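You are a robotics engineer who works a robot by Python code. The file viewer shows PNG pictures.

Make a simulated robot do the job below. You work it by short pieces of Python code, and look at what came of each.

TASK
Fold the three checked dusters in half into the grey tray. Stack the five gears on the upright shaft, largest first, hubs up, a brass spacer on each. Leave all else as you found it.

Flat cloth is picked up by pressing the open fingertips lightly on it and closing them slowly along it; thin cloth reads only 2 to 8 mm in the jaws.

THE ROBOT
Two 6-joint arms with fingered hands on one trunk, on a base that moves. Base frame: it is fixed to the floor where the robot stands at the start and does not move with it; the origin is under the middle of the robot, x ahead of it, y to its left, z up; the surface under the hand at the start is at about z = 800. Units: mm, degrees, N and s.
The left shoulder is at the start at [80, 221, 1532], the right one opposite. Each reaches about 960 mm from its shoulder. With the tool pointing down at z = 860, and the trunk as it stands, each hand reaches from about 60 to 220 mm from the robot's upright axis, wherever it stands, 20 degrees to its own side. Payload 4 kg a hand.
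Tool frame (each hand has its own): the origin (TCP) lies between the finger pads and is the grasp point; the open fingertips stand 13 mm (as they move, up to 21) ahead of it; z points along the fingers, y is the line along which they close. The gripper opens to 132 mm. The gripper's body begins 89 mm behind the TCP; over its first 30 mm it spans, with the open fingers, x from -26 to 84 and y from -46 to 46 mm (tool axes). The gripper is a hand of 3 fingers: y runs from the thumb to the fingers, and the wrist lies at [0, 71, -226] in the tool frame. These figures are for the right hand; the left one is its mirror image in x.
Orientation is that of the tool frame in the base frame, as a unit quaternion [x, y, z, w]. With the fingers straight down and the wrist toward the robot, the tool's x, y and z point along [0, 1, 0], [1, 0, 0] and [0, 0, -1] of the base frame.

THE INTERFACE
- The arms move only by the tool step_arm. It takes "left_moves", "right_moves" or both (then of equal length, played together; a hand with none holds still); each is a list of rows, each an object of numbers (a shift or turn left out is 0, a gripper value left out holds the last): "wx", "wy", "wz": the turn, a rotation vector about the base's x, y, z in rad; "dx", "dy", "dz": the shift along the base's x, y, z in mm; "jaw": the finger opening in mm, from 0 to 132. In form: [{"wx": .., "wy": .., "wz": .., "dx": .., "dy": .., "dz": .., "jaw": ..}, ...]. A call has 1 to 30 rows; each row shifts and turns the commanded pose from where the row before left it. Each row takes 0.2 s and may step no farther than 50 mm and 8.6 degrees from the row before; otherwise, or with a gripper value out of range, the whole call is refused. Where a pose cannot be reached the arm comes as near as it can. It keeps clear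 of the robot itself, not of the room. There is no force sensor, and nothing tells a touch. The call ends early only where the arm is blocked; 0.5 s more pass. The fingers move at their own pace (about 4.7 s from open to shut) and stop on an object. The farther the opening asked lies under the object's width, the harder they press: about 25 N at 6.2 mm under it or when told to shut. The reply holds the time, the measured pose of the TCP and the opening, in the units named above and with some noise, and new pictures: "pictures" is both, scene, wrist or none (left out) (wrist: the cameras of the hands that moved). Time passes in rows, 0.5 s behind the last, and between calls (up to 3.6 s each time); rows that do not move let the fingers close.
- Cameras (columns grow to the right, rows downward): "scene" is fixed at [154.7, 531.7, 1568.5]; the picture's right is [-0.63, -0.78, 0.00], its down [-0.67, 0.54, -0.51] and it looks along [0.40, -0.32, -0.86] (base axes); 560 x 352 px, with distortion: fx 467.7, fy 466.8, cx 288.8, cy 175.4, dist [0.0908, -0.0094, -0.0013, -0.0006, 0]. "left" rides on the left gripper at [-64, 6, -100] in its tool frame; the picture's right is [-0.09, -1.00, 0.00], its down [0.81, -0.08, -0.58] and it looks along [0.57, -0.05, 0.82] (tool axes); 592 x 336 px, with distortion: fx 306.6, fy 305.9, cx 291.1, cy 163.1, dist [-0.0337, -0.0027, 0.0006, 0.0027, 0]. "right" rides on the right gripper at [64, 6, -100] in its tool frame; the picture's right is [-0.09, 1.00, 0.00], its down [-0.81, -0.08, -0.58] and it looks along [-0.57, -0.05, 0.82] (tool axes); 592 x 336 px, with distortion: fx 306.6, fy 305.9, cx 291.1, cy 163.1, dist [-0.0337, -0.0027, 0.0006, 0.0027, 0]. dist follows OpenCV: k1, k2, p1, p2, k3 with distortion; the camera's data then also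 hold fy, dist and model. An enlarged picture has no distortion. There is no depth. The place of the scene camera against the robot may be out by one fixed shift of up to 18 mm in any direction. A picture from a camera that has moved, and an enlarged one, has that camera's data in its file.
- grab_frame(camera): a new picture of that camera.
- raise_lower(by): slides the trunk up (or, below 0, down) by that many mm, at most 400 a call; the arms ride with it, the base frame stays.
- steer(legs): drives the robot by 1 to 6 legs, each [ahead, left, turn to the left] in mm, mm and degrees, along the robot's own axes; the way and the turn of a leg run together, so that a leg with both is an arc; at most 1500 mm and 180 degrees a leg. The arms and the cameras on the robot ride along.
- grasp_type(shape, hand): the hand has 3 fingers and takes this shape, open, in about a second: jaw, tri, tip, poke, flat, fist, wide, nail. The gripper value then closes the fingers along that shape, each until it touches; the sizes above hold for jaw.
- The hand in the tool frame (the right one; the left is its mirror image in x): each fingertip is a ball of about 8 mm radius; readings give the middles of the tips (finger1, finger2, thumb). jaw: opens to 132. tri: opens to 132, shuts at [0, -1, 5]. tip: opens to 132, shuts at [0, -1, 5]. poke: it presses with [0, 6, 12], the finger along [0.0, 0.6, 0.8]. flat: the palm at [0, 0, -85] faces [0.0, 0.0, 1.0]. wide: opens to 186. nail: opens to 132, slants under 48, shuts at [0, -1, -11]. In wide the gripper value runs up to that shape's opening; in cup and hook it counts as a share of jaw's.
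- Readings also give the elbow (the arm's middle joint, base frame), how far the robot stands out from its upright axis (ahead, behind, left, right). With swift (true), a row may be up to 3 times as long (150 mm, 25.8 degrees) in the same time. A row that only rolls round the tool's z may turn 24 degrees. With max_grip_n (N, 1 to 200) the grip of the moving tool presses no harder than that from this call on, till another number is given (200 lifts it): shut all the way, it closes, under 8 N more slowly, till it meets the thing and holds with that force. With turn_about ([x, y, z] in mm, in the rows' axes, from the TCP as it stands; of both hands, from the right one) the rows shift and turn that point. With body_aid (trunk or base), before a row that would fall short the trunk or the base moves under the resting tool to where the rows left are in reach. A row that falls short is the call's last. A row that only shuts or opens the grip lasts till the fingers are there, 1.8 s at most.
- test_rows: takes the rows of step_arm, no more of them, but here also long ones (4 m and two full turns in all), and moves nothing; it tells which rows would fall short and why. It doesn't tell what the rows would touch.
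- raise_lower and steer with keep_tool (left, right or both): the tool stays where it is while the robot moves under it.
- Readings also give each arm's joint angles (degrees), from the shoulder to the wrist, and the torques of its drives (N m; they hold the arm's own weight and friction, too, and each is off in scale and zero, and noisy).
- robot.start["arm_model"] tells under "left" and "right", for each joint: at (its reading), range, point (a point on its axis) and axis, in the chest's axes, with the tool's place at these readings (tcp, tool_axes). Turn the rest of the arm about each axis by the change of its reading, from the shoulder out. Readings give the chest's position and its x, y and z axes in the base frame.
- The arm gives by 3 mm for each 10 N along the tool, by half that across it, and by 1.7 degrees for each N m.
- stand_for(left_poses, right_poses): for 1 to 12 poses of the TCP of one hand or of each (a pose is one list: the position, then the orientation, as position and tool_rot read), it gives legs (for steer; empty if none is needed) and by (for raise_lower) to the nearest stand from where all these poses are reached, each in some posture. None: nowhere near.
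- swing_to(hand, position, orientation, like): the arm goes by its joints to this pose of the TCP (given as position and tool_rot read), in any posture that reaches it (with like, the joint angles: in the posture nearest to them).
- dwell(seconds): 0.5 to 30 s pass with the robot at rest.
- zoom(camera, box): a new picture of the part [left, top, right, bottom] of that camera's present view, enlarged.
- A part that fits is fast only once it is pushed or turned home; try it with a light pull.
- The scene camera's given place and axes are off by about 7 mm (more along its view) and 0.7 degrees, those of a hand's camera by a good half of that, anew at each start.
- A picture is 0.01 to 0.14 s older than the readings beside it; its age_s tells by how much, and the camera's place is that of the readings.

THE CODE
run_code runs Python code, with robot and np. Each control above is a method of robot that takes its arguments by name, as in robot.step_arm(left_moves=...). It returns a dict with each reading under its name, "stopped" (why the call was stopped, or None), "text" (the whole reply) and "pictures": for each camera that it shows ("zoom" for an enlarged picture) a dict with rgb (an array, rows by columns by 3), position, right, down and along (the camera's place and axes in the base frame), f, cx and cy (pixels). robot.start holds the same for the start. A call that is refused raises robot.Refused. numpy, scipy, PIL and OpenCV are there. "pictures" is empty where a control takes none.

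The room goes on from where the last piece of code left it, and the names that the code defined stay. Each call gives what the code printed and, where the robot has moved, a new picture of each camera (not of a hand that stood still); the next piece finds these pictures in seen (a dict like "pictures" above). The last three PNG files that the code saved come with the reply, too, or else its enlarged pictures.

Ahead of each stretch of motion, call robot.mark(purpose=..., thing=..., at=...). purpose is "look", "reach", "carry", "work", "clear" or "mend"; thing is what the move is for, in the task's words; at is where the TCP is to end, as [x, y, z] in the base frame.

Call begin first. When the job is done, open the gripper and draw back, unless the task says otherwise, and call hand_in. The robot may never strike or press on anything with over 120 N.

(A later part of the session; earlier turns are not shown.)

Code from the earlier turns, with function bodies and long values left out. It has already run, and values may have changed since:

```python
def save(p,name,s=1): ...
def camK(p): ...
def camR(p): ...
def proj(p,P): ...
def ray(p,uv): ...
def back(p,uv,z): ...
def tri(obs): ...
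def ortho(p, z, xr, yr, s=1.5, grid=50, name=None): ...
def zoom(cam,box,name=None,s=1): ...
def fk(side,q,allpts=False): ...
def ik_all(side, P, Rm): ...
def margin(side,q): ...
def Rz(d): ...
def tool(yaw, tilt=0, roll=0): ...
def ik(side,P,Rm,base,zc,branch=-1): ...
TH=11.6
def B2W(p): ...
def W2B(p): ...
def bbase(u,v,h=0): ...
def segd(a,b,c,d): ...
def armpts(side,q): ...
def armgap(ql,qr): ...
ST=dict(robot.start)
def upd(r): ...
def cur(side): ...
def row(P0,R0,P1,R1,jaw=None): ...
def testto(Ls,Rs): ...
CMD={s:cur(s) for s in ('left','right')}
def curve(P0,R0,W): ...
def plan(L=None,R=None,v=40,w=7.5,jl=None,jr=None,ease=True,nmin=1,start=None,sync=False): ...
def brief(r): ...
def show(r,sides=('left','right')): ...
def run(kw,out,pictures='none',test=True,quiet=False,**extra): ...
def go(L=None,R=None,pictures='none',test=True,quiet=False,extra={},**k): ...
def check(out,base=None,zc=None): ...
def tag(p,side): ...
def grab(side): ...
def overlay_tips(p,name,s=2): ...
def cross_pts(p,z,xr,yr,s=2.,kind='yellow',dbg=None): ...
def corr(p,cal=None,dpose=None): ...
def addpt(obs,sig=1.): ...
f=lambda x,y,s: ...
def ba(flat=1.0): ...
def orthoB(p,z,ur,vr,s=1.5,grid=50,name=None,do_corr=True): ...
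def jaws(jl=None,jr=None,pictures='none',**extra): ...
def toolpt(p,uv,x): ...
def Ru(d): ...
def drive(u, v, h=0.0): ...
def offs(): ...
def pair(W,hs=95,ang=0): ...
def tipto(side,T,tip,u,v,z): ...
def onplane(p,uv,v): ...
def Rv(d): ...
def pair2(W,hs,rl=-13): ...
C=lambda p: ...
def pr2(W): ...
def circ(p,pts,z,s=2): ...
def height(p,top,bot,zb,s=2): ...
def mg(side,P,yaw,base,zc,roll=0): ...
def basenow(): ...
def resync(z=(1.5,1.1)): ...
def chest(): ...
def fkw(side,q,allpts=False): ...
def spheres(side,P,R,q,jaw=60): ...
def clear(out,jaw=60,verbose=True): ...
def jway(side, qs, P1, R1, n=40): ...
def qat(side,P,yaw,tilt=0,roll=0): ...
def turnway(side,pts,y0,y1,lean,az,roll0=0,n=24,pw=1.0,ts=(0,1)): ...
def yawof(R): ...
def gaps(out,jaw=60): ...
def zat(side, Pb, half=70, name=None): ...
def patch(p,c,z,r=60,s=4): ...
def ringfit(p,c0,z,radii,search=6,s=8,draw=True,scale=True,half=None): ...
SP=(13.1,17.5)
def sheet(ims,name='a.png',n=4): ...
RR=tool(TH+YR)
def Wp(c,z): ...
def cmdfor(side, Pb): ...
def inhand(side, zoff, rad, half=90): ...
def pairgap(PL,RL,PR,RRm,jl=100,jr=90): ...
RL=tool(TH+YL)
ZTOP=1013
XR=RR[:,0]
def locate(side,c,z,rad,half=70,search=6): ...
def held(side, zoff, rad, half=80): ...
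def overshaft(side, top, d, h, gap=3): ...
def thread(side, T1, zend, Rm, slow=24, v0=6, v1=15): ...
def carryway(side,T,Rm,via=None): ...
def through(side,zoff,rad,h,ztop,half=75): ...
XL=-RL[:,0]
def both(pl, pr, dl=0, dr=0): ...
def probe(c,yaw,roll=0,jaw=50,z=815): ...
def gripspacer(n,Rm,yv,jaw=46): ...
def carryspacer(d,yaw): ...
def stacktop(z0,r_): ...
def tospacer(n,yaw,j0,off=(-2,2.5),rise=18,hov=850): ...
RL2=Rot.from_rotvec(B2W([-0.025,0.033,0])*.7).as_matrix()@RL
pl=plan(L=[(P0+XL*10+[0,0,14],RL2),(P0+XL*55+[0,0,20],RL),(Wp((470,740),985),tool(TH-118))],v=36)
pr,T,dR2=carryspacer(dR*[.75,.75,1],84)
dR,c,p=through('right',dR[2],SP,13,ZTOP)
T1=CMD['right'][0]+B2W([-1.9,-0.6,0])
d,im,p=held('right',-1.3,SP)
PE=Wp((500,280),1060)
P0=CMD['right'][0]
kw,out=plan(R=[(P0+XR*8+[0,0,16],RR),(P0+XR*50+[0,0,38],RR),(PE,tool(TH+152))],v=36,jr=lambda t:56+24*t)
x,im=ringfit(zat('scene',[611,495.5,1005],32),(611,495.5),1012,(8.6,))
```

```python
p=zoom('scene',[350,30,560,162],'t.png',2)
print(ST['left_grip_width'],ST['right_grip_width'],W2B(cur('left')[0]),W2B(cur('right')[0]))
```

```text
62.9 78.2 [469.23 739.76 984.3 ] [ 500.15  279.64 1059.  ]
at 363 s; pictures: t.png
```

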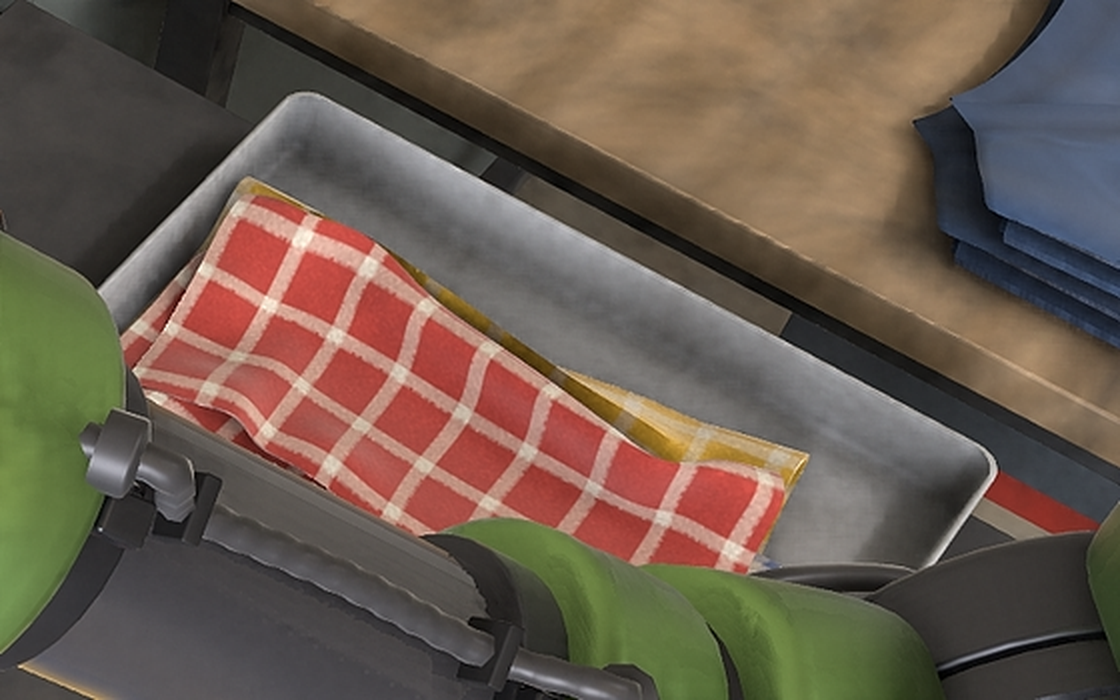

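Request:
hand_in()

```text
Handed in.
```

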